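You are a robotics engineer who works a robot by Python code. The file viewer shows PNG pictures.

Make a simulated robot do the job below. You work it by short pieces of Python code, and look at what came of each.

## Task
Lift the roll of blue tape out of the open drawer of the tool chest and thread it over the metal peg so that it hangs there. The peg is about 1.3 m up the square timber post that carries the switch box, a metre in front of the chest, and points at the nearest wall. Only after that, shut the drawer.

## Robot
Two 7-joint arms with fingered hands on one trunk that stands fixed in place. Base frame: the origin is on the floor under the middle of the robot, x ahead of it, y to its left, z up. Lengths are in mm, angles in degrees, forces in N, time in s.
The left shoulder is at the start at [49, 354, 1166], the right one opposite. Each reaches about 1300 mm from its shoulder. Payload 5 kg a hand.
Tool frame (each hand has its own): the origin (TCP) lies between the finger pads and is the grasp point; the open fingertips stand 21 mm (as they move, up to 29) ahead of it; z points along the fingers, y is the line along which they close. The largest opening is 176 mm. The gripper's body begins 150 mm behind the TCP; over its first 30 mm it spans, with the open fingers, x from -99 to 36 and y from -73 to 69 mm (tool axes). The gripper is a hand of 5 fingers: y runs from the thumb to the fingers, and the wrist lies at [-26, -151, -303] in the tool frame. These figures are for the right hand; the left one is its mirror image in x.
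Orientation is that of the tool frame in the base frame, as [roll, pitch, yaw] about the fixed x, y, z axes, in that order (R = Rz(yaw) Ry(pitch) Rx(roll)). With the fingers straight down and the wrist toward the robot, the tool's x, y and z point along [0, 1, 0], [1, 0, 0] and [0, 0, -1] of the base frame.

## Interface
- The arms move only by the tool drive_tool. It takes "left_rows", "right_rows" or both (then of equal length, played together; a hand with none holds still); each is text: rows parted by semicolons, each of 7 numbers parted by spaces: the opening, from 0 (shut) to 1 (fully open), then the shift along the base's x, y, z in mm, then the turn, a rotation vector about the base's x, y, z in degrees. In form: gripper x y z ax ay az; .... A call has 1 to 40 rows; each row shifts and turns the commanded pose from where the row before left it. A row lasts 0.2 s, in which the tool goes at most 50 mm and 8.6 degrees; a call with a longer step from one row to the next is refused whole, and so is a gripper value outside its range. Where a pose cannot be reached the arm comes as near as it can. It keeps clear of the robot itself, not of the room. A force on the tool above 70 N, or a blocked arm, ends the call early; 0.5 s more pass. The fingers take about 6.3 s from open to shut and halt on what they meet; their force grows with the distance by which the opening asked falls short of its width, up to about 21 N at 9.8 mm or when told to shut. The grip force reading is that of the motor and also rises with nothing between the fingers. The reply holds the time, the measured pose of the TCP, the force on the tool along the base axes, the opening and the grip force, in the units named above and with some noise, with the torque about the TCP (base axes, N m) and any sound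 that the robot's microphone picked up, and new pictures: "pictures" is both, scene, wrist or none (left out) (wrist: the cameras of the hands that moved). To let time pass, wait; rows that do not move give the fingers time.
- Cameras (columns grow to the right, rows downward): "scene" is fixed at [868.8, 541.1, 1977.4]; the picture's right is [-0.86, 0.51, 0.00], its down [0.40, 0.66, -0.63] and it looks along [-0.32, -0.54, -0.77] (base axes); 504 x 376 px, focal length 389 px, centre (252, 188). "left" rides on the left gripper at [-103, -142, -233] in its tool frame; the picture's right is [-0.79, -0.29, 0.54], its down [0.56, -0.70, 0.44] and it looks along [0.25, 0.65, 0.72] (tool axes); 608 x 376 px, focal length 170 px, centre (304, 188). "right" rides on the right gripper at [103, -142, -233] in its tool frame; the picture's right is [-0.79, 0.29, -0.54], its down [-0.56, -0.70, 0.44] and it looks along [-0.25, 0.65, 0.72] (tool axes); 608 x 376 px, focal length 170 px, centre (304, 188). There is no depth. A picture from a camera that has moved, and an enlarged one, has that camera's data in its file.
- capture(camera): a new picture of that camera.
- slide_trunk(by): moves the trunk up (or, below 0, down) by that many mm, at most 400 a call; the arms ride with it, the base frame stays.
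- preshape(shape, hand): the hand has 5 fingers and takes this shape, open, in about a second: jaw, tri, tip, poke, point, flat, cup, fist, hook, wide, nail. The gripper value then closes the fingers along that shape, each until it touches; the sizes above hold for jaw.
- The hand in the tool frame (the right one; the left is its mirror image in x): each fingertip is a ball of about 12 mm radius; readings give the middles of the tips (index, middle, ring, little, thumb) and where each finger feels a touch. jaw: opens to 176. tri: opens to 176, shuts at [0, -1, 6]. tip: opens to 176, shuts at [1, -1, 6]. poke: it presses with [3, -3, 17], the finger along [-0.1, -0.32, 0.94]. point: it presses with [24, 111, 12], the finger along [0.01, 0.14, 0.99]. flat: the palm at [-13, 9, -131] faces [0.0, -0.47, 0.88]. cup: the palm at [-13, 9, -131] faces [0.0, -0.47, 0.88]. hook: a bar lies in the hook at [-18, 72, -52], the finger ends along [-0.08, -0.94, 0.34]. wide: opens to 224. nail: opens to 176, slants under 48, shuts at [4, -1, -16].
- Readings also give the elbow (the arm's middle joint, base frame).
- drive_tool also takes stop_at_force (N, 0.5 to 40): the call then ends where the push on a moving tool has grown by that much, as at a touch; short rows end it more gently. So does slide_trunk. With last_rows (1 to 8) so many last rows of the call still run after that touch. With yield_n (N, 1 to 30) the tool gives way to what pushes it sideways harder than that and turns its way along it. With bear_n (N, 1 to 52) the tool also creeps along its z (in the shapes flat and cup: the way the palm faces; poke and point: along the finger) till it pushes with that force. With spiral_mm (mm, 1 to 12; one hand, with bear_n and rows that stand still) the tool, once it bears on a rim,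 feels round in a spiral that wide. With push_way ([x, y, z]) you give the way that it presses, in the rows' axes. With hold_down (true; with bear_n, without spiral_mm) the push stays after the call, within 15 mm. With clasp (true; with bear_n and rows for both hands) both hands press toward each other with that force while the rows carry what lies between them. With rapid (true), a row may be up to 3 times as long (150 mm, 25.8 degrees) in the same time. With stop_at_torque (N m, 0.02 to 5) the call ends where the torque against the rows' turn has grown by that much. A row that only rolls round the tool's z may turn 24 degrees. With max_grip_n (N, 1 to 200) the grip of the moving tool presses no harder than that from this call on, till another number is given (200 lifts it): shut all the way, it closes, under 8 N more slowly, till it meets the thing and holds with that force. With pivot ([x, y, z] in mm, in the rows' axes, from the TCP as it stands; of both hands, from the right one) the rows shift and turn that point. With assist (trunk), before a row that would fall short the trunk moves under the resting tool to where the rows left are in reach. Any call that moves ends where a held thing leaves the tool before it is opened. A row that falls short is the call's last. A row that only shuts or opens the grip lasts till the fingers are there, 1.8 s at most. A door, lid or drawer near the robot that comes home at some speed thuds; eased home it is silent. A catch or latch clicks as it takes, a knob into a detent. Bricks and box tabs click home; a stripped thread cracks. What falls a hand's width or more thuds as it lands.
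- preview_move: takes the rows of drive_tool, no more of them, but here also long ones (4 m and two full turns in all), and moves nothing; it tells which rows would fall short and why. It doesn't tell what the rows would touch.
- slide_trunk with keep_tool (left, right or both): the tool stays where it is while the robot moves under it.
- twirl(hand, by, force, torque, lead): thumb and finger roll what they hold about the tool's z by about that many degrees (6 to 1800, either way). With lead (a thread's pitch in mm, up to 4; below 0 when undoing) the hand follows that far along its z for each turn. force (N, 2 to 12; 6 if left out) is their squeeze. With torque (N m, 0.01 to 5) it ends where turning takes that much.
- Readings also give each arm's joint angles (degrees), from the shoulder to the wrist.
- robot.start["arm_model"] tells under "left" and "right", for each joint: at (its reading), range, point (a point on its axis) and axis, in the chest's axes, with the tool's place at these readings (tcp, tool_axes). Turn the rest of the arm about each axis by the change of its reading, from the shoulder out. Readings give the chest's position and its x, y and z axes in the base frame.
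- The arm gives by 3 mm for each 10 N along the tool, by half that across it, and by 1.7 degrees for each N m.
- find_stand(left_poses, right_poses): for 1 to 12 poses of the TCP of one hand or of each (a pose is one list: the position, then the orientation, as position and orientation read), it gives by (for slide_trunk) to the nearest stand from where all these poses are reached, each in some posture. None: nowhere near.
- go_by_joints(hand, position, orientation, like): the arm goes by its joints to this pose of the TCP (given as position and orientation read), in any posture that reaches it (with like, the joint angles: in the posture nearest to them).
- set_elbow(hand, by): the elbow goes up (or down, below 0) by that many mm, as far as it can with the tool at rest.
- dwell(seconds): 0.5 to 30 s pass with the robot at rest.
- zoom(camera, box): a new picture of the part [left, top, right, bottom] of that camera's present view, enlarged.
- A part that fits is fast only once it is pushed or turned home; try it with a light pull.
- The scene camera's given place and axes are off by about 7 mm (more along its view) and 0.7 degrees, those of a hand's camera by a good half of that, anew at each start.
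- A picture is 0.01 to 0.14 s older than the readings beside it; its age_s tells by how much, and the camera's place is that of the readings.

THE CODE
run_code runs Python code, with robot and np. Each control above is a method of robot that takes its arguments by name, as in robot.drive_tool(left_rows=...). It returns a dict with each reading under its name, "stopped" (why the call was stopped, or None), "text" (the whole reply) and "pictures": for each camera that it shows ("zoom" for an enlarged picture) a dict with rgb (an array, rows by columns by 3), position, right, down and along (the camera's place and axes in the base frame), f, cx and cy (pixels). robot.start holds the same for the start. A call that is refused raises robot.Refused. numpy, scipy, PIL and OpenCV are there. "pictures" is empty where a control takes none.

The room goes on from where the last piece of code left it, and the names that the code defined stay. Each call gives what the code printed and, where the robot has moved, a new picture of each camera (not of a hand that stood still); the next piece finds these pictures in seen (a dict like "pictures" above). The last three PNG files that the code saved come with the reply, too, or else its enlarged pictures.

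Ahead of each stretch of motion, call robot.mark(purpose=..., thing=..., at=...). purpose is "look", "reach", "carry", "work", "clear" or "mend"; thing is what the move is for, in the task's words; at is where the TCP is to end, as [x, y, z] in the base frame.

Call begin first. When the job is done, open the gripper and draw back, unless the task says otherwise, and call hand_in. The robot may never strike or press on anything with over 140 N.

Request:
begin()

```text
The code runs in /workdir/runs/start0.
time: 0.0
left_position: [453.3, 76.8, 1436.0]
left_orientation: [179.9, -0.1, 90.0]
left_contact_force: [-0.4, 0.2, 0.0]
left_torque: [-0.03, 0.0, -0.01]
left_finger_gap: 175.8
left_grip_force: 0.0
left_shape: jaw
left_fingertips: [[-11.1, 100.4, 6.5], [19.6, 99.8, 6.5], [47.8, 101.1, -0.3], [75.3, 98.2, -33.0], [0.3, -101.0, 4.3]]
left_joint angles: [145.5, 21.8, -65.3, 100.6, 107.0, -115.8, 85.0]
left_elbow: [349.2, 509.6, 1534.5]
right_position: [591.9, -298.7, 1455.2]
right_orientation: [-180.0, 0.2, 90.0]
right_contact_force: [-0.4, 0.3, 0.4]
right_torque: [-0.02, 0.01, 0.0]
right_finger_gap: 175.5
right_grip_force: 0.0
right_shape: jaw
right_fingertips: [[10.8, 100.3, 5.4], [-19.2, 100.0, 7.0], [-48.4, 101.3, 0.0], [-74.9, 97.8, -31.5], [0.7, -100.7, 3.7]]
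right_joint angles: [138.4, 40.2, -66.2, 95.2, -84.1, 116.0, -123.1]
right_elbow: [340.5, -651.4, 1446.7]
trunk travel left (down, up): [-326.0, 475.0]
chest position: [45.6, 0.4, 1168.9]
chest axes: [[0.9916, 0.0, -0.1296], [0.0, 1.0, 0.0], [0.1296, 0.0, 0.9916]]
at 0 s; pictures: scene, right, left
```

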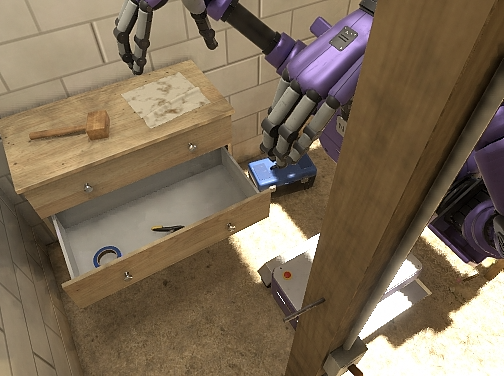

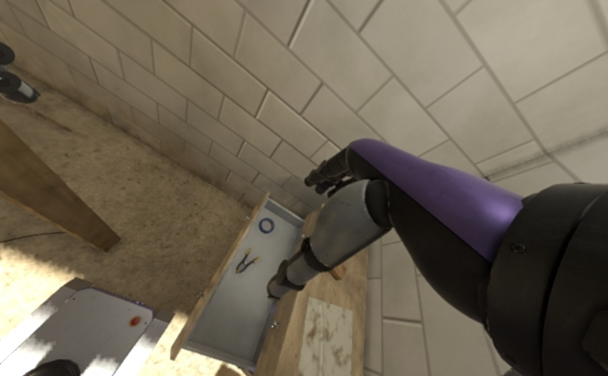

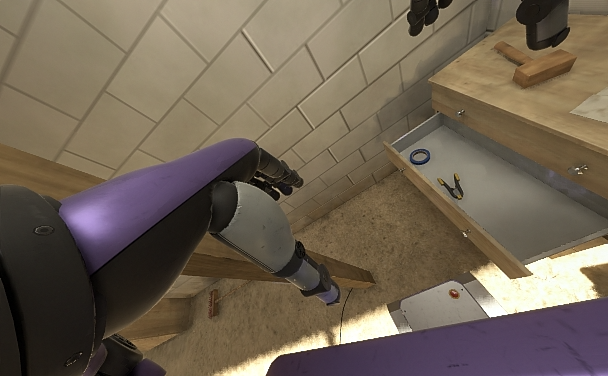

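```python
import json
S=robot.start
print(S.keys())
for k,v in S['pictures'].items():
    print(k,{a:(np.round(b,3).tolist() if a!='rgb' else b.shape) for a,b in v.items()})
print(json.dumps(S['arm_model']))
z1=robot.zoom(camera='scene',box=[60,210,160,290])
z2=robot.zoom(camera='scene',box=[260,270,360,350])
z3=robot.zoom(camera='left',box=[370,100,490,220])
print(z1['text'])
for k,v in z1['pictures'].items():
    print(k,{a:(np.round(b,3).tolist() if a!='rgb' else b.shape) for a,b in v.items()})
```

```text
dict_keys(['stopped', 'text', 'time', 'left_position', 'left_orientation', 'left_contact_force', 'left_torque', 'left_finger_gap', 'left_grip_force', 'left_shape', 'left_fingertips', 'left_joint angles', 'left_elbow', 'right_position', 'right_orientation', 'right_contact_force', 'right_torque', 'right_finger_gap', 'right_grip_force', 'right_shape', 'right_fingertips', 'right_joint angles', 'right_elbow', 'trunk travel left (down, up)', 'chest position', 'chest axes', 'pictures', 'arm_model'])
scene {'position': [868.8, 541.1, 1977.4], 'right': [-0.858, 0.514, 0.0], 'down': [0.398, 0.665, -0.632], 'along': [-0.325, -0.543, -0.774], 'f': 389.2, 'cx': 252.0, 'cy': 188.0, 'age_s': 0.093, 'rgb': (376, 504, 3)}
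right {'position': [449.7, -194.5, 1688.4], 'right': [0.288, -0.791, 0.54], 'down': [-0.702, -0.558, -0.442], 'along': [0.651, -0.252, -0.716], 'f': 169.8, 'cx': 304.0, 'cy': 188.0, 'age_s': 0.092, 'rgb': (376, 608, 3)}
left {'position': [311.4, -28.2, 1669.3], 'right': [-0.288, -0.79, -0.54], 'down': [-0.703, 0.558, -0.441], 'along': [0.65, 0.253, -0.717], 'f': 169.8, 'cx': 304.0, 'cy': 188.0, 'age_s': 0.098, 'rgb': (376, 608, 3)}
{"left": {"at": [145.54, 21.8, -65.32, 100.63, 107.0, -115.76, 84.99], "range": [[-66.0, 170.0], [-23.0, 147.0], [-147.0, 147.0], [2.0, 144.0], [-164.0, 164.0], [-115.0, 115.0], [-172.0, 172.0]], "point": [[3.3, 268.4, -1.1], [3.3, 354.1, -1.1], [80.3, 409.8, 114.7], [254.1, 508.5, 403.6], [234.4, 383.9, 488.2], [155.2, 102.6, 601.3], [194.2, 102.7, 562.6]], "axis": [[0.0, -1.0, 0.0], [-0.8325, 0.0, 0.554], [-0.5143, -0.3714, -0.773], [0.8424, -0.3877, -0.3742], [0.2528, 0.8977, -0.361], [-0.7014, -0.087, -0.7074], [-0.71, -0.0011, 0.7042]], "slides": [false, false, false, false, false, false, false], "tcp": [347.7, 76.7, 323.4], "tool_axes": [[-0.0006, 1.0, 0.001], [0.9897, 0.0004, 0.1433], [0.1433, 0.001, -0.9897]]}, "right": {"at": [138.41, 40.24, -66.16, 95.17, -84.1, 116.04, -123.08], "range": [[-66.0, 170.0], [-23.0, 147.0], [-147.0, 147.0], [2.0, 144.0], [-164.0, 164.0], [-115.0, 115.0], [-172.0, 172.0]], "point": [[3.3, -268.4, -1.1], [3.3, -354.1, -1.1], [77.9, -450.9, 85.5], [255.0, -651.0, 313.7], [278.6, -561.2, 434.0], [289.4, -325.1, 639.7], [328.4, -325.2, 601.0]], "axis": [[0.0, -1.0, 0.0], [0.7574, 0.0, -0.6529], [0.4984, -0.6461, 0.5781], [-0.8633, -0.3086, 0.3994], [0.0344, 0.7535, 0.6565], [-0.5896, 0.5457, -0.5955], [0.71, -0.0014, -0.7042]], "slides": [false, false, false, false, false, false, false], "tcp": [481.9, -299.3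, 361.7], "tool_axes": [[0.001, 1.0, -0.001], [0.9897, -0.0008, 0.1432], [0.1432, -0.0012, -0.9897]]}}
4.70 times; it has an f, cx and cy of its own
zoom {'position': [868.8, 541.1, 1977.4], 'right': [-0.858, 0.514, 0.0], 'down': [0.398, 0.665, -0.632], 'along': [-0.325, -0.543, -0.774], 'f': 1829.1, 'cx': 919.4, 'cy': -103.4, 'age_s': 0.093, 'rgb': (376, 504, 3)}
at 0 s; pictures: 002_zoom.png, 003_zoom.png, 004_zoom.png
```

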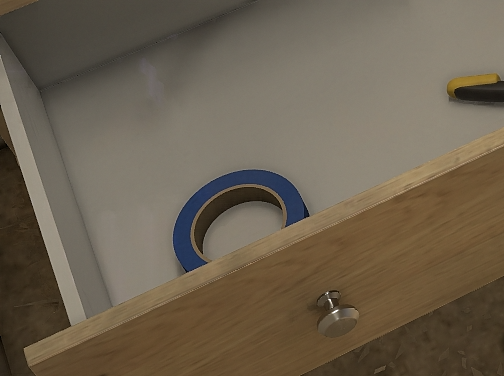

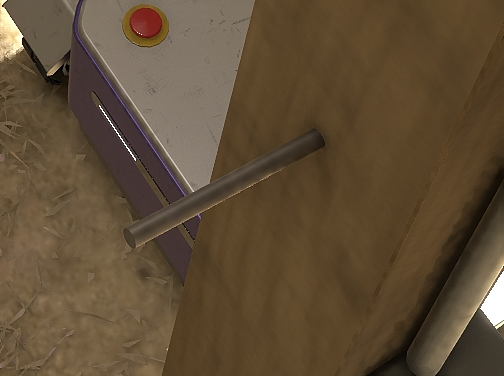

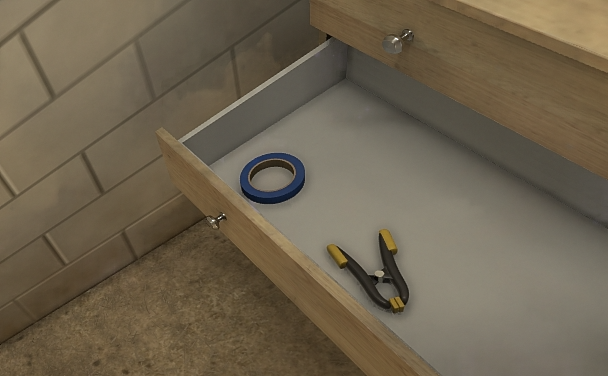

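```python
from PIL import Image, ImageDraw
import cv2
from scipy.spatial.transform import Rotation as Rot
np.set_printoptions(precision=1,suppress=True)
def ray(p,u,v):
    d=np.array(p['along'])+np.array(p['right'])*(u-p['cx'])/p['f']+np.array(p['down'])*(v-p['cy'])/p['f']
    return np.array(p['position'],float),d/np.linalg.norm(d)
def tri(*obs):
    A=np.zeros((3,3));b=np.zeros(3);R=[]
    for p,u,v in obs:
        o,d=ray(p,u,v);M=np.eye(3)-np.outer(d,d);A+=M;b+=M@o;R.append((o,M))
    x=np.linalg.solve(A,b)
    return x,[round(float(np.linalg.norm(M@(x-o))),1) for o,M in R]
def proj(p,X):
    X=np.array(X,float)-np.array(p['position'])
    z=X@np.array(p['along'])
    return np.stack([p['cx']+p['f']*(X@np.array(p['right']))/z,p['cy']+p['f']*(X@np.array(p['down']))/z],-1)
def onz(p,u,v,z):
    o,d=ray(p,u,v);return o+d*(z-o[2])/d[2]
def onax(p,u,v,ax,z):
    o,d=ray(p,u,v);return o+d*(z-o[ax])/d[ax]
def Z(cam,box):
    return robot.zoom(camera=cam,box=box)['pictures']['zoom']
def save(p,name,s=1):
    im=Image.fromarray(p['rgb'] if isinstance(p,dict) else p)
    if s!=1: im=im.resize((int(im.width*s),int(im.height*s)),Image.LANCZOS)
    im.save(name)
sT=z1['pictures']['zoom'];sP=z2['pictures']['zoom'];lT=z3['pictures']['zoom']
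P0=S['pictures']
rT=Z('right',[215,185,325,285])
rP=Z('right',[0,80,140,260])
lP=Z('left',[160,220,400,376])
```

```text
at 0 s; pictures: 005_zoom.png, 006_zoom.png, 007_zoom.png
```

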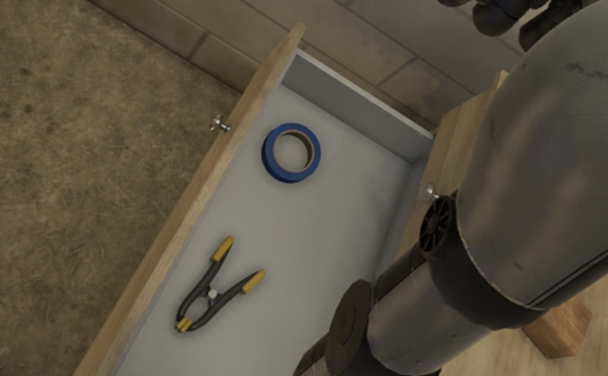

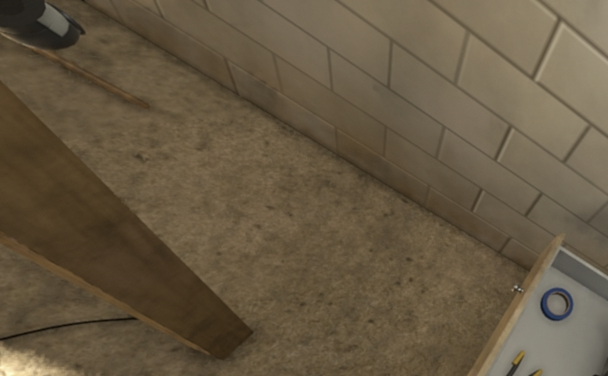

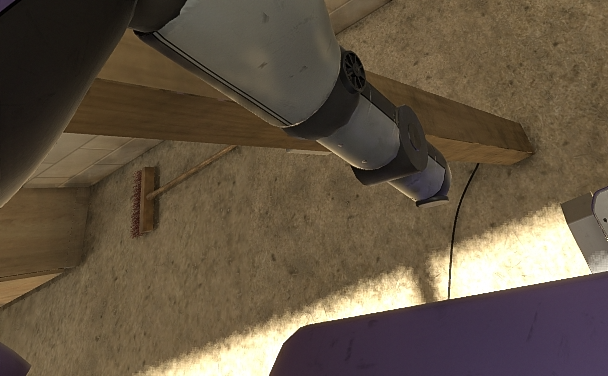

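```python
print('tape top ctr',tri((sT,239,225),(lT,272,175),(rT,293,151)))
print('knob1',tri((sT,339,322),(lT,212,222),(rT,215,124)))
print('front top far corner outer',tri((sT,25,348),(lT,156,131),(rT,299,24)))
print('front top far corner inner',tri((lT,162,128),(rT,306,26)))
print('side wall top at front',tri((sT,79,322),(lT,182,141),(rT,298,49)))
print('floor back corner',tri((sT,41,90),(lT,347,78),(rT,412,164)))
print('clamp',tri((sT,451,88),(lT,331,247),(rT,230,239)),tri((sT,451,88),(lT,384,231),(rT,263,272)))
print('post foot',onz(rP,253,333,0),onz(rP,223,360,0),onz(lP,534,153,0),onz(lP,522,125,0),onz(lP,512,165,0))
for z in (1250,1300,1350):
    print(z,onz(sP,317,139,z),onz(sP,131,238,z))
print('wall',onz(rP,237,93,0),onz(rP,500,253,0))
a=Z('scene',[0,50,290,320]); save(a,'a.png',2)
b=Z('left',[370,0,608,290]); save(b,'b.png',2)
c=Z('right',[150,180,390,376]); save(c,'c.png',2)
```

```text
tape top ctr (array([ 974.4, -452.3,  548.4]), [3.7, 15.8, 13.0])
knob1 (array([ 929.1, -295.3,  587. ]), [4.1, 13.0, 9.7])
front top far corner outer (array([1129.6, -322.5,  698.3]), [4.4, 12.4, 12.1])
front top far corner inner (array([1083.2, -321.3,  757.5]), [11.8, 11.8])
side wall top at front (array([1097.3, -349.4,  664.7]), [2.4, 17.2, 15.3])
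floor back corner (array([1092.1, -703.6,  528.9]), [5.0, 19.1, 16.5])
clamp (array([ 756.3, -407. ,  633.4]), [19.1, 19.2, 11.5]) (array([ 760.5, -503.7,  532.3]), [4.4, 14.8, 12.6])
post foot [600.3 314.1   0. ] [505.4 314.7   0. ] [498.5 299.6   0. ] [588.3 290.9   0. ] [493.8 387.6   0. ]
1250 [ 587.8  345.2 1250. ] [ 677.5  340.  1250. ]
1300 [ 607.1  358.6 1300. ] [ 690.6  353.8 1300. ]
1350 [ 626.5  372.1 1350. ] [ 703.8  367.6 1350. ]
wall [1310.7 1038.1   -0. ] [1309.6 -183.3    0. ]
at 0 s; pictures: a.png, b.png, c.png
```

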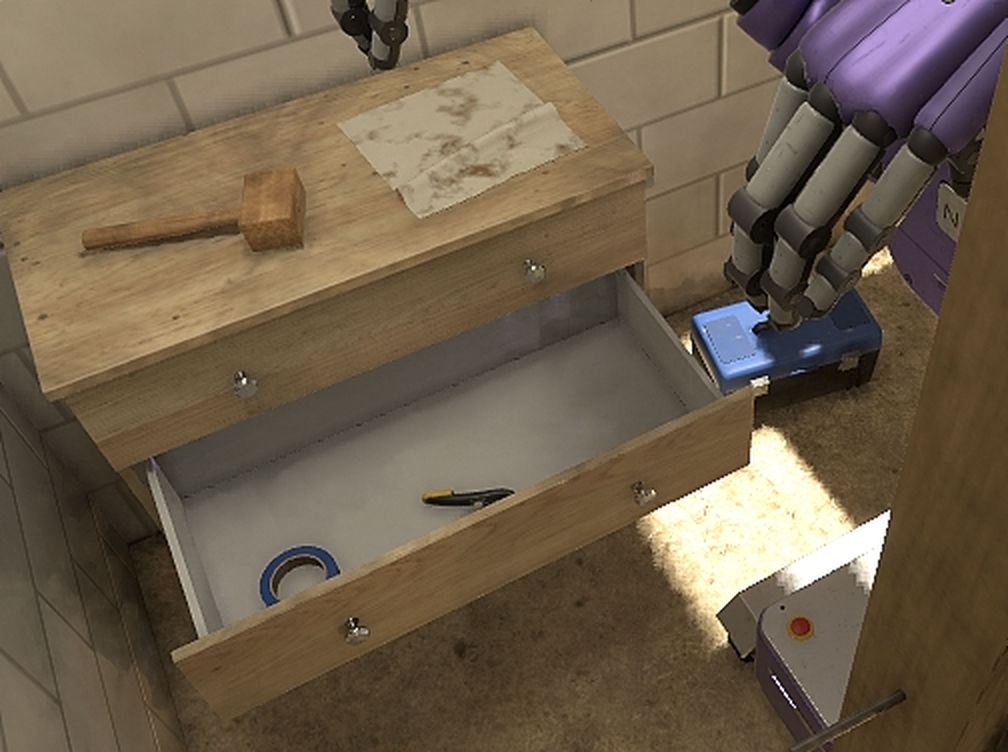

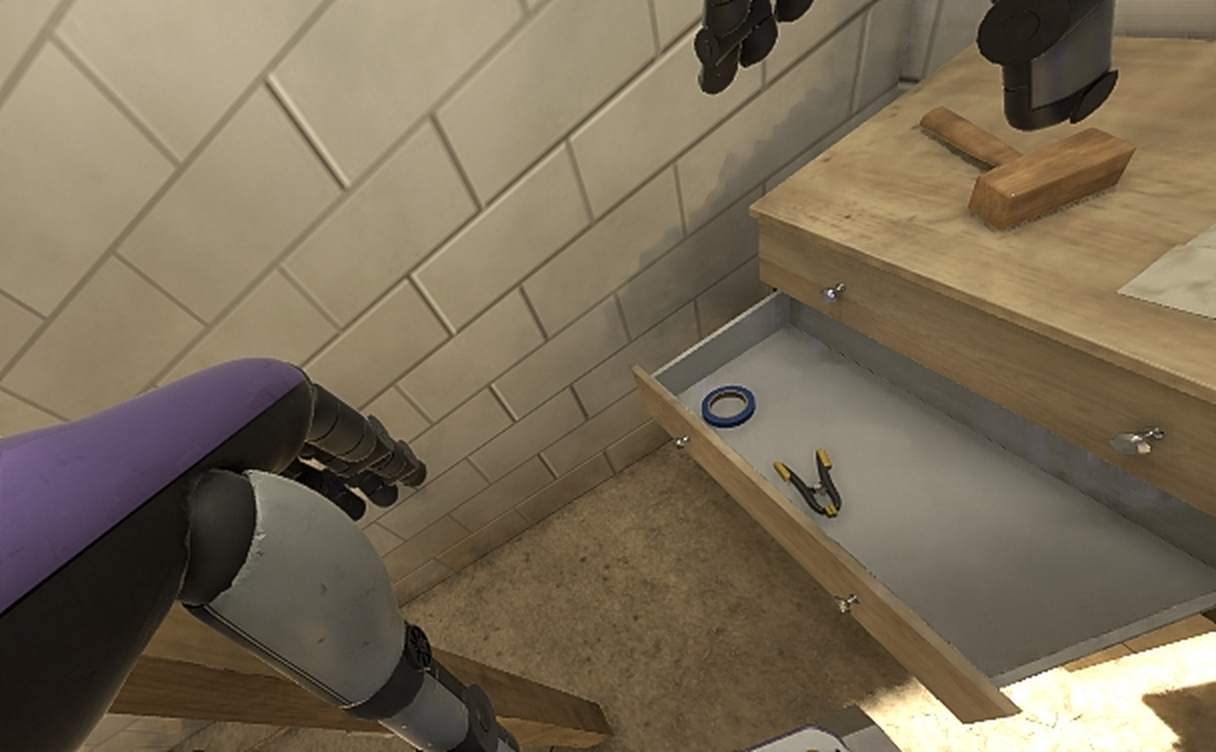

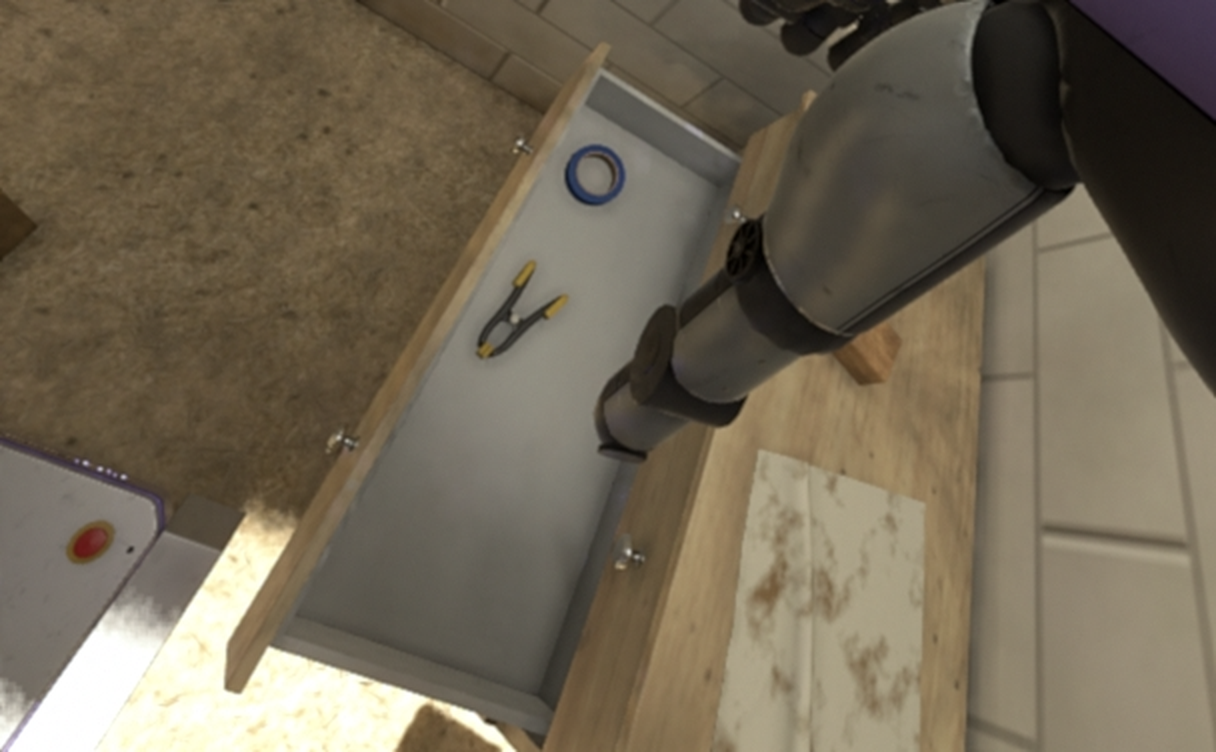

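```python
def rpy(R): return Rot.from_matrix(R).as_euler('xyz',degrees=True)
def Rm(o): return Rot.from_euler('xyz',o,degrees=True).as_matrix()
def RV(v): return Rot.from_rotvec(np.array(v,float),degrees=True).as_matrix()
R0=np.array([[0,1,0],[1,0,0],[0,0,-1.]]).T
W=np.array([-26,-151,-303.])
def graspR(theta,yaw,beta=0):
    return RV([0,0,yaw])@RV([0,-beta,0])@RV([-theta,0,0])@R0
Cyc=np.array([[0,0,1],[1,0,0],[0,1,0.]])  # X->Y, Y->Z, Z->X
C=np.array([650,355,1280.])
for theta in (0,30,45):
    Rg=graspR(theta,0); w=Rg@W
    yaw=180-np.degrees(np.arctan2(w[1],w[0]))
    Rg=graspR(theta,yaw)
    for alpha in (0,10,15,20,25,30):
        Rp=RV([0,0,-alpha])@RV([10,0,0])@Cyc@Rg
        w=C+Rp@W
        r=robot.find_stand(right_poses=[list(C)+list(rpy(Rp))])
        print(theta,round(yaw%360),alpha,w,round(np.linalg.norm(w-[49,-354,1166])),r['text'])
```

```text
0 350 0 [ 953.   204.1 1253.4] 1066 by: None
0 350 10 [ 922.2  153.8 1253.4] 1014 by: None
0 350 15 [ 903.6  130.8 1253.4] 986 by: None
0 350 20 [ 883.1  109.6 1253.4] 958 by: None
0 350 25 [ 860.8   90.2 1253.4] 930 by: None
0 350 30 [ 837.    72.8 1253.4] 900 by: 0.0
30 41 0 [ 925.4  159.4 1245.5] 1019 by: None
30 41 10 [ 887.3  114.6 1245.5] 964 by: None
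30 41 15 [ 865.4   94.8 1245.5] 935 by: None
30 41 20 [ 841.9   77.  1245.5] 906 by: 0.0
30 41 25 [ 816.9   61.4 1245.5] 877 by: 0.0
30 41 30 [ 790.7   47.9 1245.5] 847 by: 0.0
45 52 0 [ 882.6  111.4 1237.1] 957 by: None
45 52 10 [ 836.8   74.7 1237.1] 900 by: 0.0
45 52 15 [ 811.7   59.5 1237.1] 870 by: 0.0
45 52 20 [ 785.3   46.6 1237.1] 841 by: 0.0
45 52 25 [ 757.9   35.9 1237.1] 812 by: 0.0
45 52 30 [ 729.7   27.8 1237.1] 784 by: 0.0
at 0 s; pictures: scene
```

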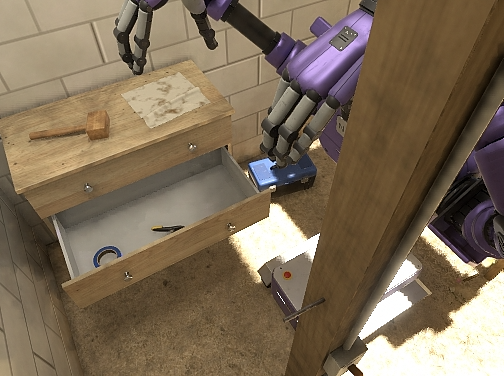

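```python
d=Z('scene',[240,70,350,180]); save(d,'d.png',2)
e=Z('left',[395,0,595,70]); save(e,'e.png',2)
f=Z('scene',[250,186,504,376]); save(f,'f.png',2)
```

```text
at 0 s; pictures: d.png, e.png, f.png
```

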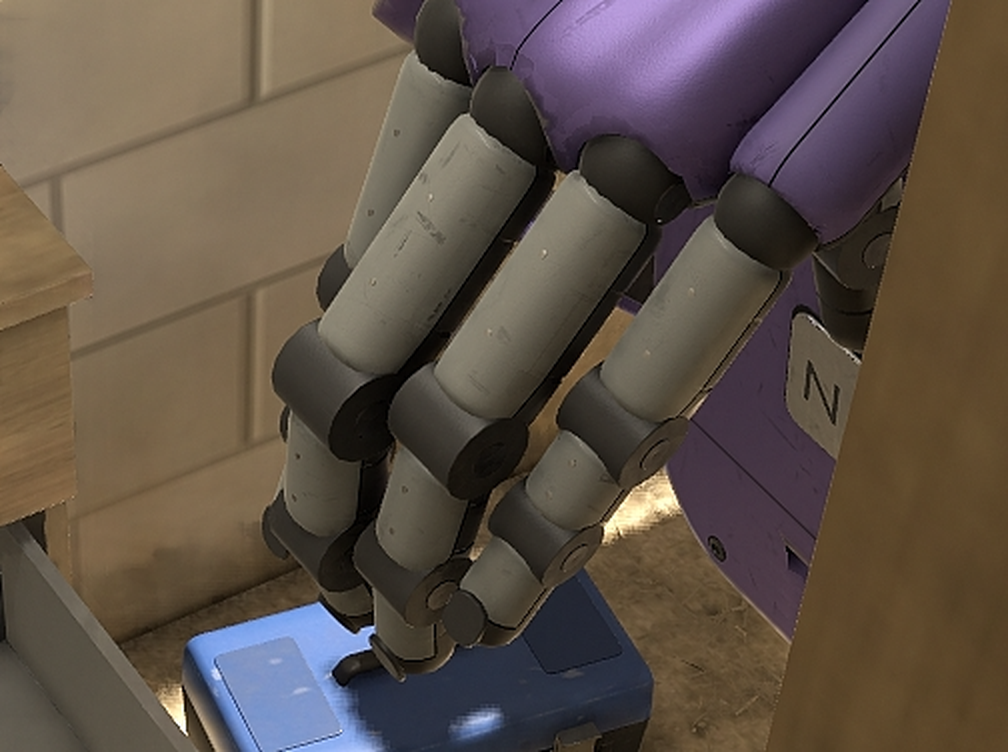

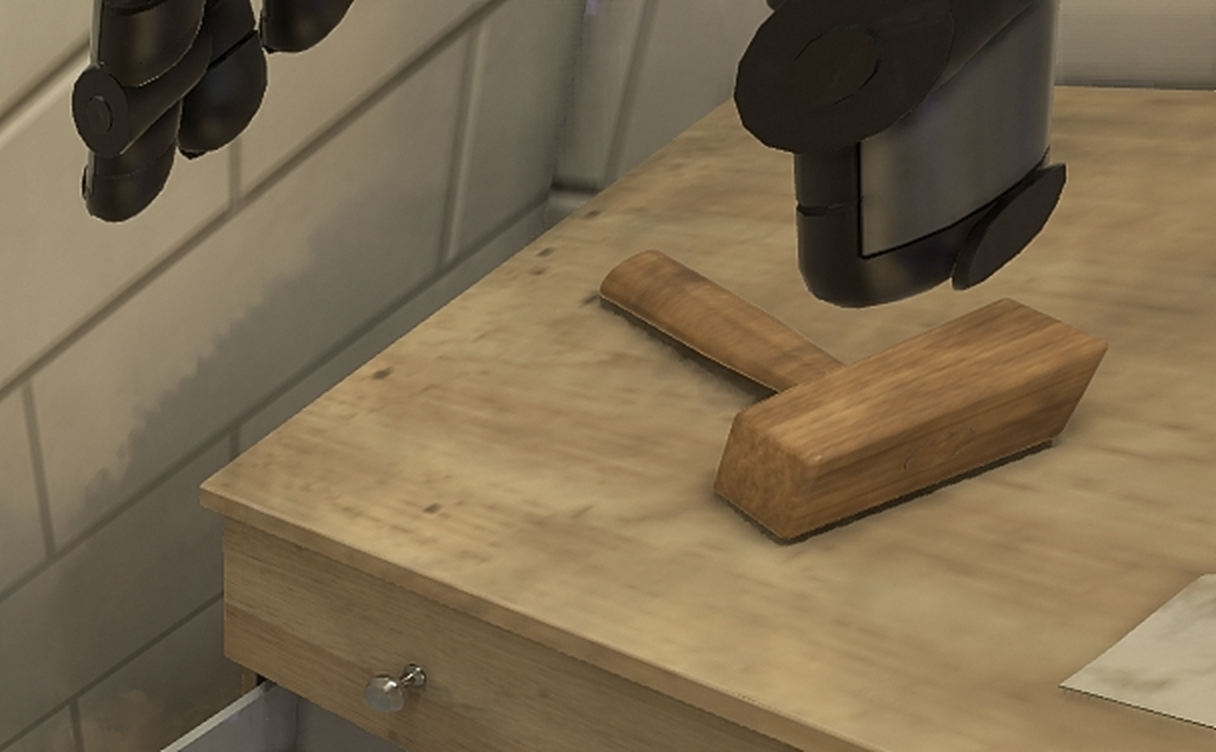

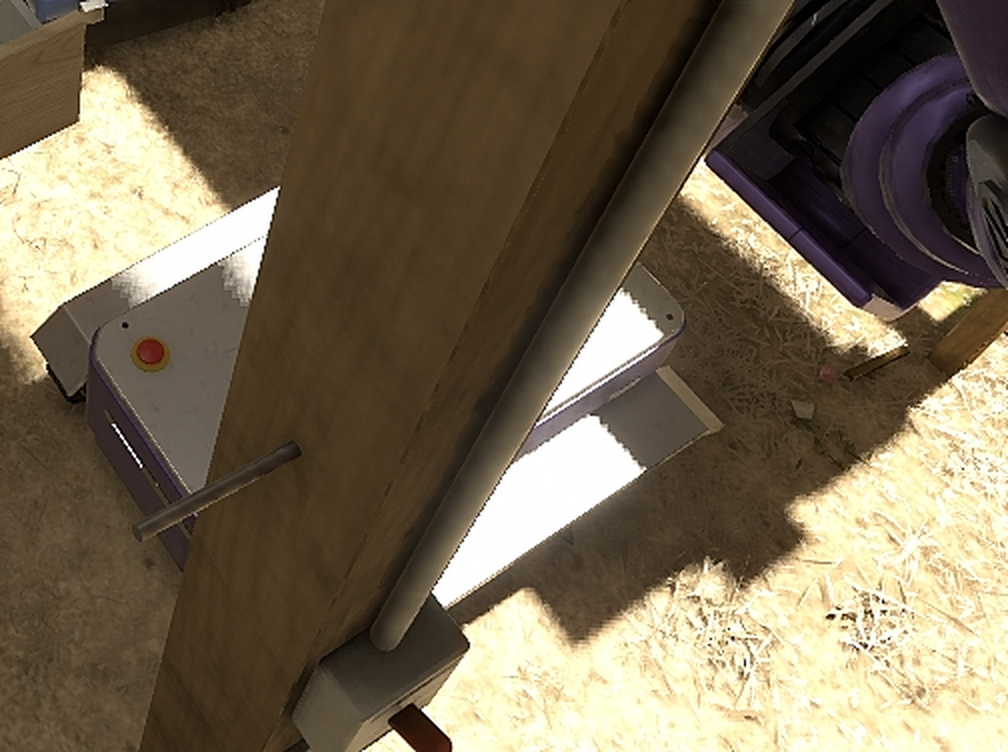

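```python
def patch(cam,base,X=None,uv=None,half=60,s=3):
    # 6x zoom round a point; returns pic dict of the crop, upscaled
    if uv is None: uv=proj(base,X)
    H,Wd=base['rgb'].shape[:2]
    w,h=Wd/6,H/6
    l=min(max(uv[0]-w/2,0),Wd-w);t=min(max(uv[1]-h/2,0),H-h)
    p=Z(cam,[float(l),float(t),float(l+w),float(t+h)])
    u=(uv[0]-base['cx'])/base['f']*p['f']+p['cx'];v=(uv[1]-base['cy'])/base['f']*p['f']+p['cy']
    u0=int(min(max(u-half,0),Wd-2*half));v0=int(min(max(v-half,0),H-2*half))
    q=dict(p);q['rgb']=np.array(Image.fromarray(p['rgb'][v0:v0+2*half,u0:u0+2*half]).resize((2*half*s,2*half*s),Image.BICUBIC))
    q['f']=p['f']*s;q['cx']=(p['cx']-u0)*s;q['cy']=(p['cy']-v0)*s;q['cam']=cam
    return q
def montage(rows,name):
    n=rows[0][0]['rgb'].shape[0]
    im=Image.new('RGB',(n*max(len(r) for r in rows),n*len(rows)))
    out=[]
    for i,r in enumerate(rows):
        o=[]
        for j,q in enumerate(r):
            im.paste(Image.fromarray(q['rgb']),(j*n,i*n))
            q=dict(q);q['cx']+=j*n;q['cy']+=i*n;o.append(q)
        out.append(o)
    im.save(name);return out
k2=tri((a,322.5,247),(b,421.5,302),(c,168.5,221));print(k2)
k3=tri((a,122.5,192),(b,414.5,147.5),(c,368,108));print(k3)
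k4=tri((a,267.5,135),(b,564,221.5),(c,311,277.5));print(k4)
es=tri((a,400,313),(P0['left'],455,293),(c,45,271));print(es)
pts=[[929,-295,587],k2[0],k3[0],k4[0],es[0]]
M1=montage([[patch(cam,P0[cam],X,half=48) for X in pts] for cam in ('scene','left','right')],'m1.png')
```

```text
(array([ 470.2, -298.1,  582.7]), [2.9, 9.8, 7.7])
(array([ 926.2, -640.6,  778.4]), [4.0, 12.6, 10.8])
(array([ 469.9, -638. ,  774.9]), [2.5, 9.9, 8.6])
(array([ 277. , -116.9,  254.4]), [2.7, 13.4, 11.0])
at 0 s; pictures: m1.png
```

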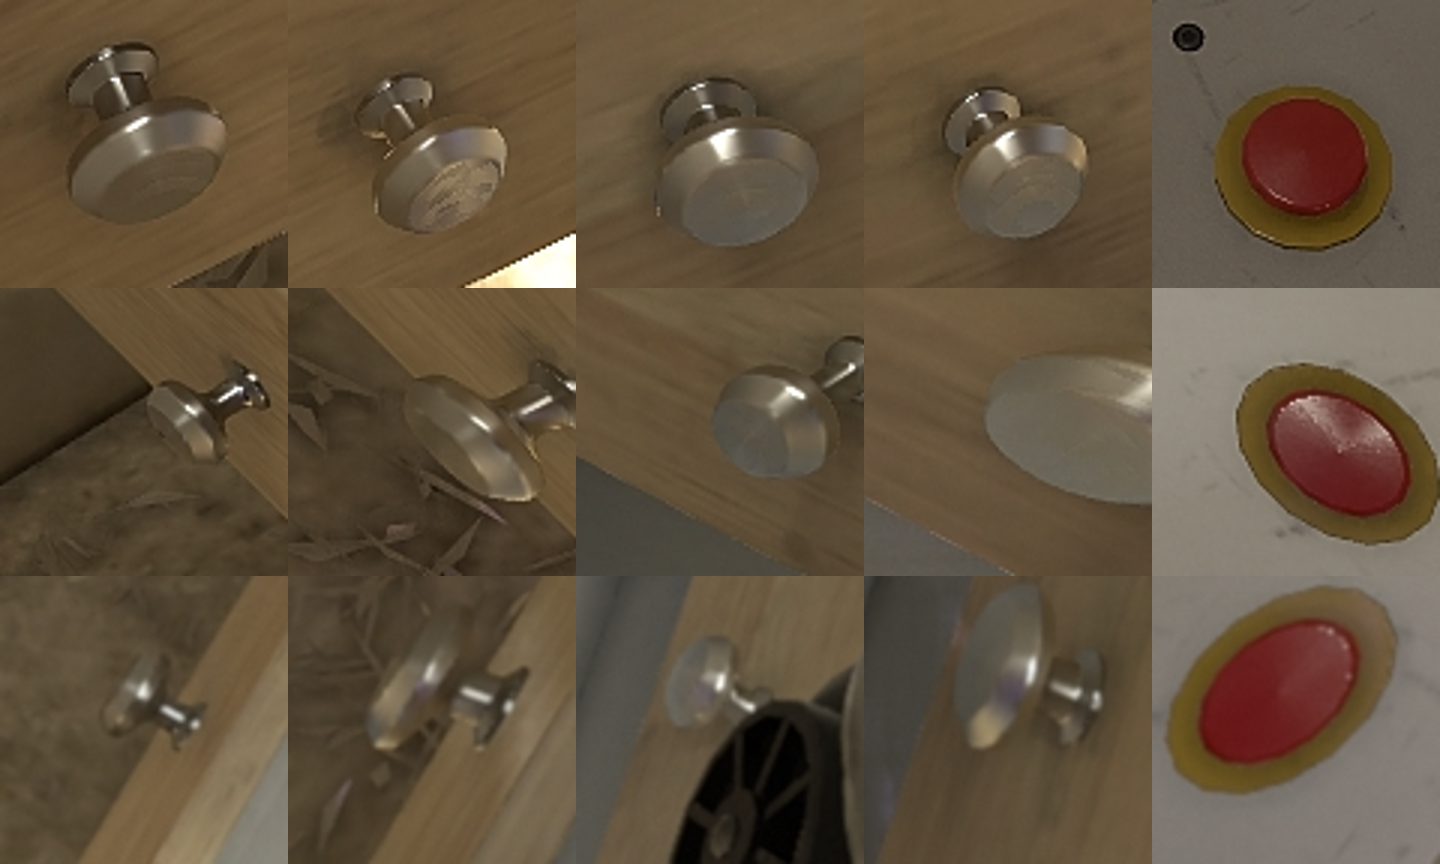

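```python
from scipy.optimize import least_squares
for p in (sT,sP,a,d,f): p['cam']='scene'
for p in (lT,lP,b,e): p['cam']='left'
for p in (rT,rP,c): p['cam']='right'
for k in P0: P0[k]['cam']=k
CAL={k:np.zeros(6) for k in P0}
def cor(p,cal=None):
    cal=(cal or CAL)[p['cam']]
    A=np.array([p['right'],p['down'],p['along']],float).T
    q=dict(p);q['position']=np.array(p['position'])+A@cal[:3]
    B=A@RV(cal[3:]);q['right'],q['down'],q['along']=B.T
    return q
OBS={}
def add(n,p,u,v,s=0.25): OBS.setdefault(n,[]).append((p,u,v,s))
uv=[[(147,160),(440,175),(737,181),(1021,177),(1303,167)],[(188,422),(473,437),(775,421),(1115,428),(1339,453)],[(135,694),(418,677),(700,682),(998,665),(1283,690)]]
for i in range(3):
    for j,n in enumerate(['k1','k2','k3','k4','es']): add(n,M1[i][j],*uv[i][j],s=0.8 if (i,j)==(1,3) else 0.15)
for n,o in {'tape':[(sT,239,225),(lT,272,175),(rT,293,151)],'fc':[(sT,25,348),(lT,156,131),(rT,299,24)],'fb':[(sT,41,90),(lT,347,78),(rT,412,164)],
 'top':[(a,22.5,196),(e,100,243.5),(c,403,45)],'rag':[(a,209,109),(e,529.5,343.5),(c,379.5,225)]}.items():
    for p,u,v in o: add(n,p,u,v,0.35)
# post edges: (pic,u,v,(sx,sy))
EDG=[(f,161.5,0,(1,-1)),(f,69.5,375,(1,-1)),(f,308.5,0,(1,1)),(f,150,337.5,(1,1)),(rP,0,81,(1,-1)),(rP,253,333,(1,-1)),(rP,0,235,(-1,-1)),(rP,223,360,(-1,-1)),(lP,522,125,(1,-1)),(lP,365,70,(1,-1)),(lP,534,153,(-1,-1)),(lP,100,80,(-1,-1)),(lP,64,132,(-1,1)),(lP,512,165,(-1,1))]
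FOOT=[(rP,253,333,(1,-1)),(rP,223,360,(-1,-1)),(lP,522,125,(1,-1)),(lP,534,153,(-1,-1))]
def bundle(extra=None):
    names=list(OBS);cams=list(CAL)
    x0=np.concatenate([np.concatenate([CAL[k] for k in cams]),[550,350,45]]+[tri(*[(cor(p),u,v) for p,u,v,s in OBS[n]])[0] for n in names])
    def un(x): return {k:x[6*i:6*i+6] for i,k in enumerate(cams)},x[18:21],{n:x[21+3*i:24+3*i] for i,n in enumerate(names)}
    def res(x):
        cal,post,X=un(x);r=[]
        for k in cams:
            s=1 if k=='scene' else .6
            r+=list(cal[k][:3]/(np.array([4,4,7])*s))+list(cal[k][3:]/(.45*s))
        for n in names:
            for p,u,v,s in OBS[n]: r+=list((proj(cor(p,cal),X[n])-[u,v])*P0[p['cam']]['f']/p['f']/s)
        for p,u,v,sg in EDG:
            o,dd=ray(cor(p,cal),u,v);E=post[:2]+np.array(sg)*post[2]-o[:2];E/=np.linalg.norm(E)
            r.append((E[0]*dd[1]-E[1]*dd[0])*P0[p['cam']]['f']/0.4)
        for p,u,v,sg in FOOT: r+=list((proj(cor(p,cal),list(post[:2]+np.array(sg)*post[2])+[0])-[u,v])*P0[p['cam']]['f']/p['f']/0.5)
        r+=[(X['k1'][2]-X['k2'][2])/.7,(X['k3'][2]-X['k4'][2])/.7,(X['k1'][0]-X['k2'][0]-X['k3'][0]+X['k4'][0])/.7]
        if extra: r+=extra(cal,post,X)
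        return np.array(r)
    s=least_squares(res,x0,loss='soft_l1',f_scale=2)
    cal,post,X=un(s.x);CAL.update(cal)
    print('rms',np.sqrt(np.mean(s.fun**2)),'max',np.abs(s.fun).max())
    for k in cal: print(k,np.round(cal[k],2).tolist())
    print('post',post)
    for n in X: print(n,X[n])
    return post,X
post,X=bundle()
pb=onax(cor(sP),317,139,0,post[0]+post[2]);print('peg base',pb,'tip',onax(cor(sP),131,238,1,pb[1]))
zt=X['tape'][2]
for p,l in ((sT,[(173,238),(255,169.5),(304,210),(190,235),(250,184),(287,215)]),(lT,[(240,179),(304.5,170),(276,153)])):
    print([round(float(np.linalg.norm(onz(cor(p),u,v,zt)-X['tape'])),1) for u,v in l])
M2=montage([[patch(cam,cor(P0[cam]) if 0 else P0[cam],uv=proj(cor(P0[cam]),X['tape']),half=110,s=2) for cam in ('scene','left','right')]],'m2.png')
```

```text
rms 0.7388936272973103 max 2.4817179633389532
scene [0.45, 0.02, 0.04, 0.41, -0.11, -0.15]
right [0.66, 0.43, -2.82, -0.44, 0.39, 0.08]
left [-0.17, 0.02, 4.1, -0.08, -0.46, -0.3]
post [552.  351.7  49. ]
k1 [ 926.5 -295.5  599. ]
k2 [ 473.1 -293.9  598.8]
k3 [ 925.  -634.8  786. ]
k4 [ 471.9 -632.3  786.1]
es [ 280.  -116.6  275.9]
tape [ 971.6 -451.6  559.8]
fc [1128.6 -324.3  708.1]
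fb [1089.3 -702.6  538.4]
top [1143.2 -645.3  899.7]
rag [ 610.  -712.2  900.2]
peg base [ 601.   351.3 1292.6] tip [ 690.   351.3 1308.5]
[55.8, 56.3, 55.9, 41.5, 41.4, 41.2]
[56.1, 55.1, 56.1]
at 0 s; pictures: m2.png
```

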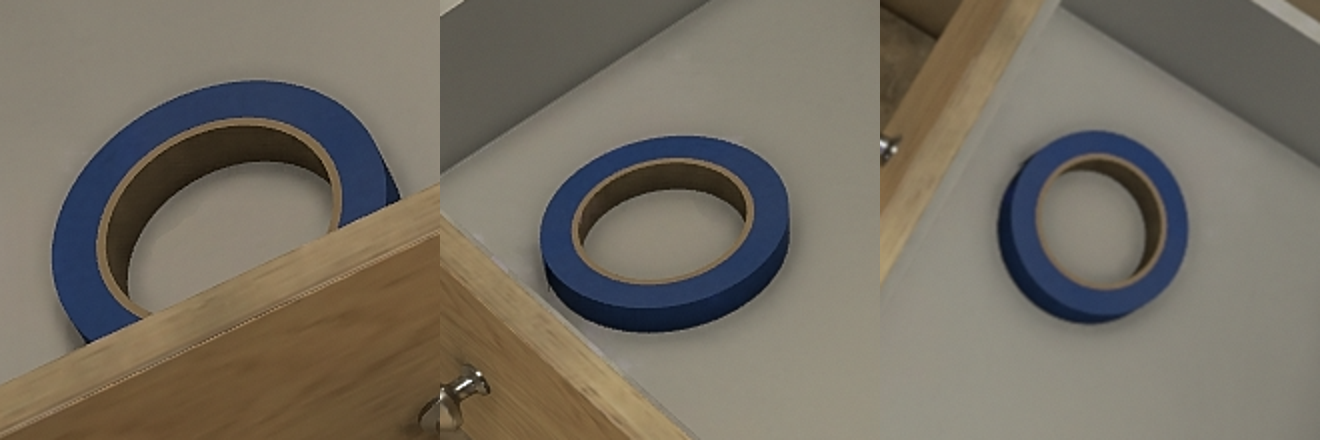

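```python
def circ(Cc,n,r,N=180):
    n=np.array(n,float);n/=np.linalg.norm(n);u=np.cross(n,[0.3,1,0.2]);u/=np.linalg.norm(u);v=np.cross(n,u)
    t=np.linspace(0,2*np.pi,N)[:,None];return np.array(Cc)+r*(np.cos(t)*u+np.sin(t)*v)
T=X['tape']
for h in (20,22,24,26):
    print(h,[round(float(np.linalg.norm((onz(cor(p),u,v,T[2]-h)-T)[:2])),1) for p,u,v in ((M2[0][0],255,162),(M2[0][1],678,189),(M2[0][1],645,331),(M2[0][2],1145,235),(M2[0][2],998,232))])
print([round(float(np.linalg.norm((onz(cor(p),u,v,T[2])-T)[:2])),1) for p,u,v in ((M2[0][0],245,124),(M2[0][1],678,163),(M2[0][1],645,308),(M2[0][2],1162,228),(M2[0][2],1012,225))])
print('side wall top',tri((cor(sT),79,322),(cor(lT),182,141),(cor(rT),298,49)))
print('front inner top',onz(cor(sT),300,222,708),onz(cor(sT),300,233,708),onz(cor(rT),306,26,708))
print('front inner floor',onz(cor(rT),281,83,536),onz(cor(rT),190,250,536))
print('side inner floor',onz(cor(sT),112,303,536),onz(cor(lT),212,163,536))
print('near corner',onz(cor(a),377.5,195,708))
print('clamp',[onz(cor(rT),u,v,550) for u,v in ((230,239),(263,272),(182,330))])
def rowstr(rows): return '; '.join(' '.join(f'{x:.3f}' for x in r) for r in rows)
def seg(p0,Ra,p1,Rb,g=1): return [g]+list(np.array(p1)-p0)+list(Rot.from_matrix(Rb@Ra.T).as_rotvec(degrees=True))
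p0=np.array(S['right_position']);Rs=Rm(S['right_orientation'])
Rg=graspR(0,-20)
G=np.array([972,-452,556.])
for alpha,xc in ((35,700),(30,700),(30,650),(25,650),(20,650)):
    Rp=RV([0,0,-alpha])@RV([10,0,0])@Cyc@graspR(0,-10)
    way=[(p0,Rs),(G+[0,0,250],Rg),(G,Rg),(G+[0,0,250],Rg),(np.array([xc,351,1290.]),Rp)]
    r=robot.preview_move(right_rows=rowstr([seg(*way[i],*way[i+1]) for i in range(len(way)-1)]))
    print(alpha,xc,r['text'])
print(r.keys())
```

```text
20 [35.3, 35.6, 56.9, 37.3, 55.5]
22 [36.6, 37.0, 55.6, 38.2, 54.7]
24 [37.8, 38.4, 54.3, 39.0, 54.0]
26 [39.0, 39.9, 53.1, 39.9, 53.3]
[38.8, 38.6, 55.0, 39.7, 54.5]
side wall top (array([1094.6, -349.7,  673. ]), [2.5, 4.2, 3.5])
front inner top [ 918.7 -325.9  708. ] [ 921.8 -316.5  708. ] [1126.2 -334.   708. ]
front inner floor [1095.1 -371.4  536. ] [ 740.9 -374.7  536. ]
side inner floor [1090.9 -449.6  536. ] [1095.2 -401.5  536. ]
near corner [ 267.2 -312.3  708. ]
clamp [array([ 781.5, -423.2,  550. ]), array([ 759.2, -500.8,  550. ]), array([ 630.1, -422.2,  550. ])]
35 700 every row is in reach
right fingertips at the last pose, as now bent (base frame): [[750.0, 436.0, 1301.0], [750.0, 436.0, 1271.0], [756.0, 433.0, 1242.0], [780.0, 412.0, 1215.0], [637.0, 270.0, 1291.0]]
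30 700 every row is in reach
right fingertips at the last pose, as now bent (base frame): [[743.0, 440.0, 1301.0], [742.0, 440.0, 1271.0], [748.0, 438.0, 1242.0], [774.0, 419.0, 1215.0], [644.0, 265.0, 1291.0]]
30 650 every row is in reach
right fingertips at the last pose, as now bent (base frame): [[693.0, 440.0, 1301.0], [692.0, 440.0, 1271.0], [698.0, 438.0, 1242.0], [724.0, 419.0, 1215.0], [594.0, 265.0, 1291.0]]
25 650 every row is in reach
right fingertips at the last pose, as now bent (base frame): [[685.0, 443.0, 1301.0], [684.0, 444.0, 1271.0], [691.0, 442.0, 1242.0], [718.0, 425.0, 1215.0], [601.0, 260.0, 1291.0]]
20 650 every row is in reach
right fingertips at the last pose, as now bent (base frame): [[677.0, 446.0, 1301.0], [676.0, 447.0, 1271.0], [682.0, 445.0, 1242.0], [711.0, 431.0, 1215.0], [610.0, 257.0, 1291.0]]
dict_keys(['stopped', 'text', 'every row is in reach', 'right fingertips at the last pose, as now bent (base frame)', 'pictures'])
at 0 s; pictures: scene
```

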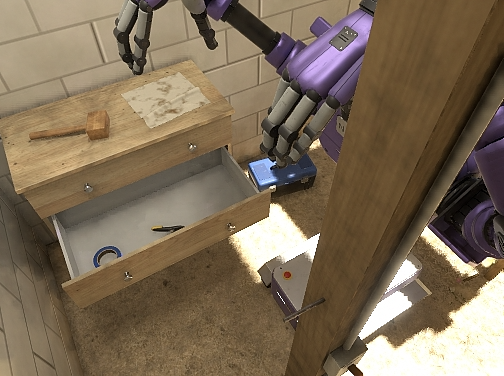

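```python
def pegR(alpha,phi=10): return RV([phi,0,0])@RV([0,0,-alpha])@Cyc@graspR(0,-10)
for phi in (10,):
  for xc in (720,700,680,650,635):
    for alpha in (30,25,20,15,10,0):
        Rp=pegR(alpha,phi);Cc=np.array([xc,351,1290.])
        way=[(p0,Rs),(G+[0,0,250],Rg),(G,Rg),(G+[0,0,250],Rg),(Cc,Rp)]
        r=robot.preview_move(right_rows=rowstr([seg(*way[i],*way[i+1]) for i in range(len(way)-1)]))
        print(xc,alpha,round(np.linalg.norm(Cc+Rp@W-[49,-354,1166])),r['text'].split('right fingertips')[0].strip()[:400])
        if 'every' not in r['text']: break
```

```text
720 30 959 every row is in reach
720 25 989 right hand would fall short: row 4 (row 4: the arm is stretched; short by 48.0 mm and 6.0 degrees; no clear posture reaches the last pose from here; it does with the tool turned by [7.0, 20.0, -22.0] degrees about the base axes; with assist the robot looks for a place from which the rows are in reach)
700 30 942 every row is in reach
700 25 971 right hand would fall short: row 4 (row 4: joint 2, 7 at its end (1 is at the shoulder); short by 9.0 mm and 1.0 degrees; the last pose is in reach with the trunk moved by -100.0 mm; with assist the robot looks for a place from which the rows are in reach)
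680 30 924 every row is in reach
680 25 953 every row is in reach
680 20 982 right hand would fall short: row 4 (row 4: joint 2, 7 at its end (1 is at the shoulder); short by 33.0 mm and 4.0 degrees; no clear posture reaches the last pose from here; it does with the tool turned by [-1.0, 0.0, -15.0] degrees about the base axes; with assist the robot looks for a place from which the rows are in reach)
650 30 897 every row is in reach
650 25 927 every row is in reach
650 20 956 every row is in reach
650 15 984 right hand would fall short: row 4 (row 4: joint 2, 7 at its end (1 is at the shoulder); short by 38.0 mm and 5.0 degrees; no clear posture reaches the last pose from here; it does with the tool turned by [4.0, 21.0, -21.0] degrees about the base axes; with assist the robot looks for a place from which the rows are in reach)
635 30 884 every row is in reach
635 25 914 every row is in reach
635 20 943 every row is in reach
635 15 971 right hand would fall short: row 4 (row 4: joint 2, 7 at its end (1 is at the shoulder); short by 7.0 mm and 1.0 degrees; no clear posture reaches the last pose from here; it does with the tool turned by [-1.0, 0.0, -15.0] degrees about the base axes; with assist the robot looks for a place from which the rows are in reach)
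at 0 s; pictures: scene
```

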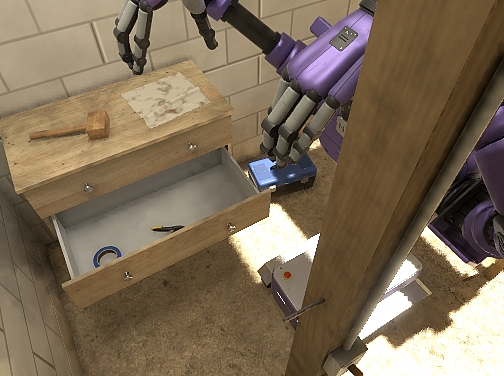

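```python
from scipy.spatial.transform import Slerp
from scipy.interpolate import CubicSpline
from scipy.special import comb
def bez(P):
    P=np.array(P,float);n=len(P)-1
    return lambda t: sum(comb(n,i)*t**i*(1-t)**(n-i)*P[i] for i in range(n+1))
def sl(Ra,Rb):
    v=Rot.from_matrix(Rb@Ra.T).as_rotvec(degrees=True);return lambda t: RV(v*t)@Ra
def plan(pf,Rf,gf,vmax=44,wmax=7.5,ramp=3):
    ts=np.linspace(0,1,401);P=np.array([pf(t) for t in ts]);RR=Rot.from_matrix([Rf(t) for t in ts])
    c=np.maximum(np.linalg.norm(np.diff(P,axis=0),axis=1)/vmax,np.degrees((RR[1:]*RR[:-1].inv()).magnitude())/wmax)
    c=np.r_[0,np.cumsum(c)];n=2
    while True:
        w=np.minimum(1,np.minimum(np.arange(n)+1,n-np.arange(n))/(ramp+1))
        if w.sum()>=c[-1]: break
        n+=1
    tt=np.interp(np.r_[0,np.cumsum(w)]/w.sum()*c[-1],c,ts)
    return [seg(pf(tt[i]),Rf(tt[i]),pf(tt[i+1]),Rf(tt[i+1]),gf(tt[i+1])) for i in range(n)]
def show(r):
    print('\n'.join(l for l in r['text'].split('\n') if not l.startswith('left_') or l.startswith('left_pos') or l.startswith('left_contact')));print('stopped',r['stopped'])
Rg=graspR(0,-25)
A1=np.array([972,-450,760.])
rows=plan(bez([p0,[900,-430,1050],A1]),sl(Rs,Rg),lambda t:1-0.2*t)
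print(len(rows),robot.preview_move(right_rows=rowstr(rows))['text'])
robot.mark(purpose='reach',thing='roll of blue tape',at=[972,-450,562])
r=robot.preshape(shape='tri',hand='right')
r=robot.drive_tool(right_rows=rowstr(rows));show(r)
cmdP,cmdR=A1,Rg
```

```text
22 every row is in reach
right fingertips at the last pose, as now bent (base frame): [[1065.0, -483.0, 755.0], [1052.0, -510.0, 754.0], [1041.0, -537.0, 761.0], [1027.0, -560.0, 793.0], [878.0, -408.0, 757.0]]
time: 6.5
left_position: [453.0, 77.2, 1435.7]
left_contact_force: [-0.3, -0.6, 0.8]
right_position: [969.3, -450.8, 760.0]
right_orientation: [-180.0, -0.1, 65.2]
right_contact_force: [0.0, 0.5, 0.4]
right_torque: [-0.01, 0.01, -0.02]
right_finger_gap: 141.9
right_grip_force: 0.1
right_shape: tri
right_fingertips: [[14.3, 82.9, 7.1], [-14.8, 82.9, 7.2], [-43.1, -12.2, -97.2], [-63.0, -13.4, -107.9], [-0.2, -85.1, 5.8]]
right_joint angles: [98.1, 43.5, -103.0, 83.7, -125.0, 64.9, -102.9]
right_elbow: [435.0, -670.9, 1168.7]
right joints allow a turn about the tool's z of: [80.0, -40.0]
trunk travel left (down, up): [-326.0, 475.0]
chest position: [45.6, 0.3, 1168.7]
chest axes: [[0.9916, 0.0, -0.1297], [0.0, 1.0, 0.0001], [0.1297, -0.0001, 0.9916]]
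stopped None
at 6 s; pictures: scene, right
```

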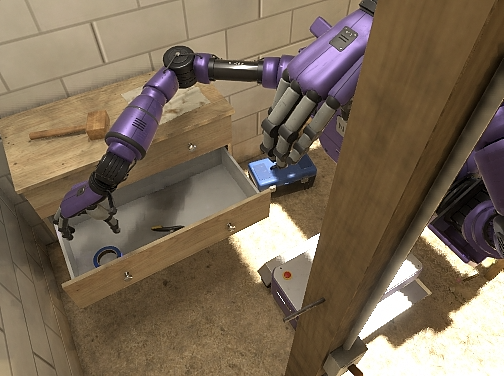

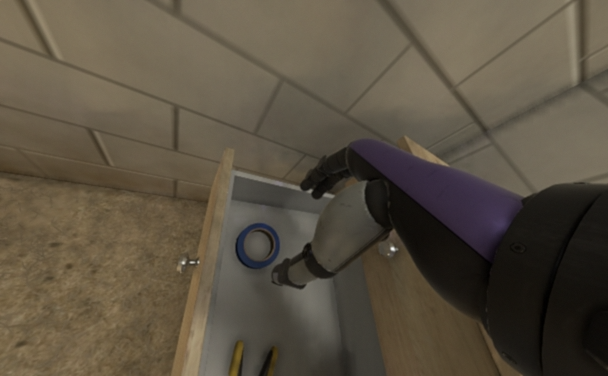

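```python
def cap(cam):
    r=robot.capture(camera=cam);p=r['pictures'][cam];p['cam']=cam;return p
R1=cap('right');print(R1['position'],seen['right']['position'])
def ZZ(cam,box,s=2):
    p=Z(cam,[float(x) for x in box]);q=dict(p);q['cam']=cam
    q['rgb']=np.array(Image.fromarray(p['rgb']).resize((p['rgb'].shape[1]*s,p['rgb'].shape[0]*s),Image.BICUBIC))
    for k in ('f','cx','cy'): q[k]=p[k]*s
    return q
def overlay(p,curves,name,pts=()):
    im=Image.fromarray(p['rgb']);dr=ImageDraw.Draw(im)
    for cv in curves:
        for u,v in proj(cor(p),cv): dr.ellipse([u-.7,v-.7,u+.7,v+.7],fill=(255,0,0))
    for x in pts:
        u,v=proj(cor(p),x);dr.ellipse([u-3,v-3,u+3,v+3],outline=(0,255,0))
    im.save(name)
g1=ZZ('right',[205,212,315,280])
overlay(g1,[circ(T,[0,0,1],56),circ(T,[0,0,1],38.2),circ(T-[0,0,24],[0,0,1],38.2)],'g1.png')
M3=montage([[patch('right',R1,uv=proj(cor(R1),X[n]),half=90,s=2) for n in ('k1','k3','fc','top')]],'m3.png')
g2=ZZ('scene',[45,180,155,280])
pc=np.array(r['right_position']);Rc=Rm(r['right_orientation'])
overlay(g2,[],'g2.png',[pc+Rc@np.array(t) for t in r['right_fingertips']])
```

```text
[ 884.5 -297.3  993.3] [ 884.5 -297.3  993.3]
at 6 s; pictures: g1.png, m3.png, g2.png
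```

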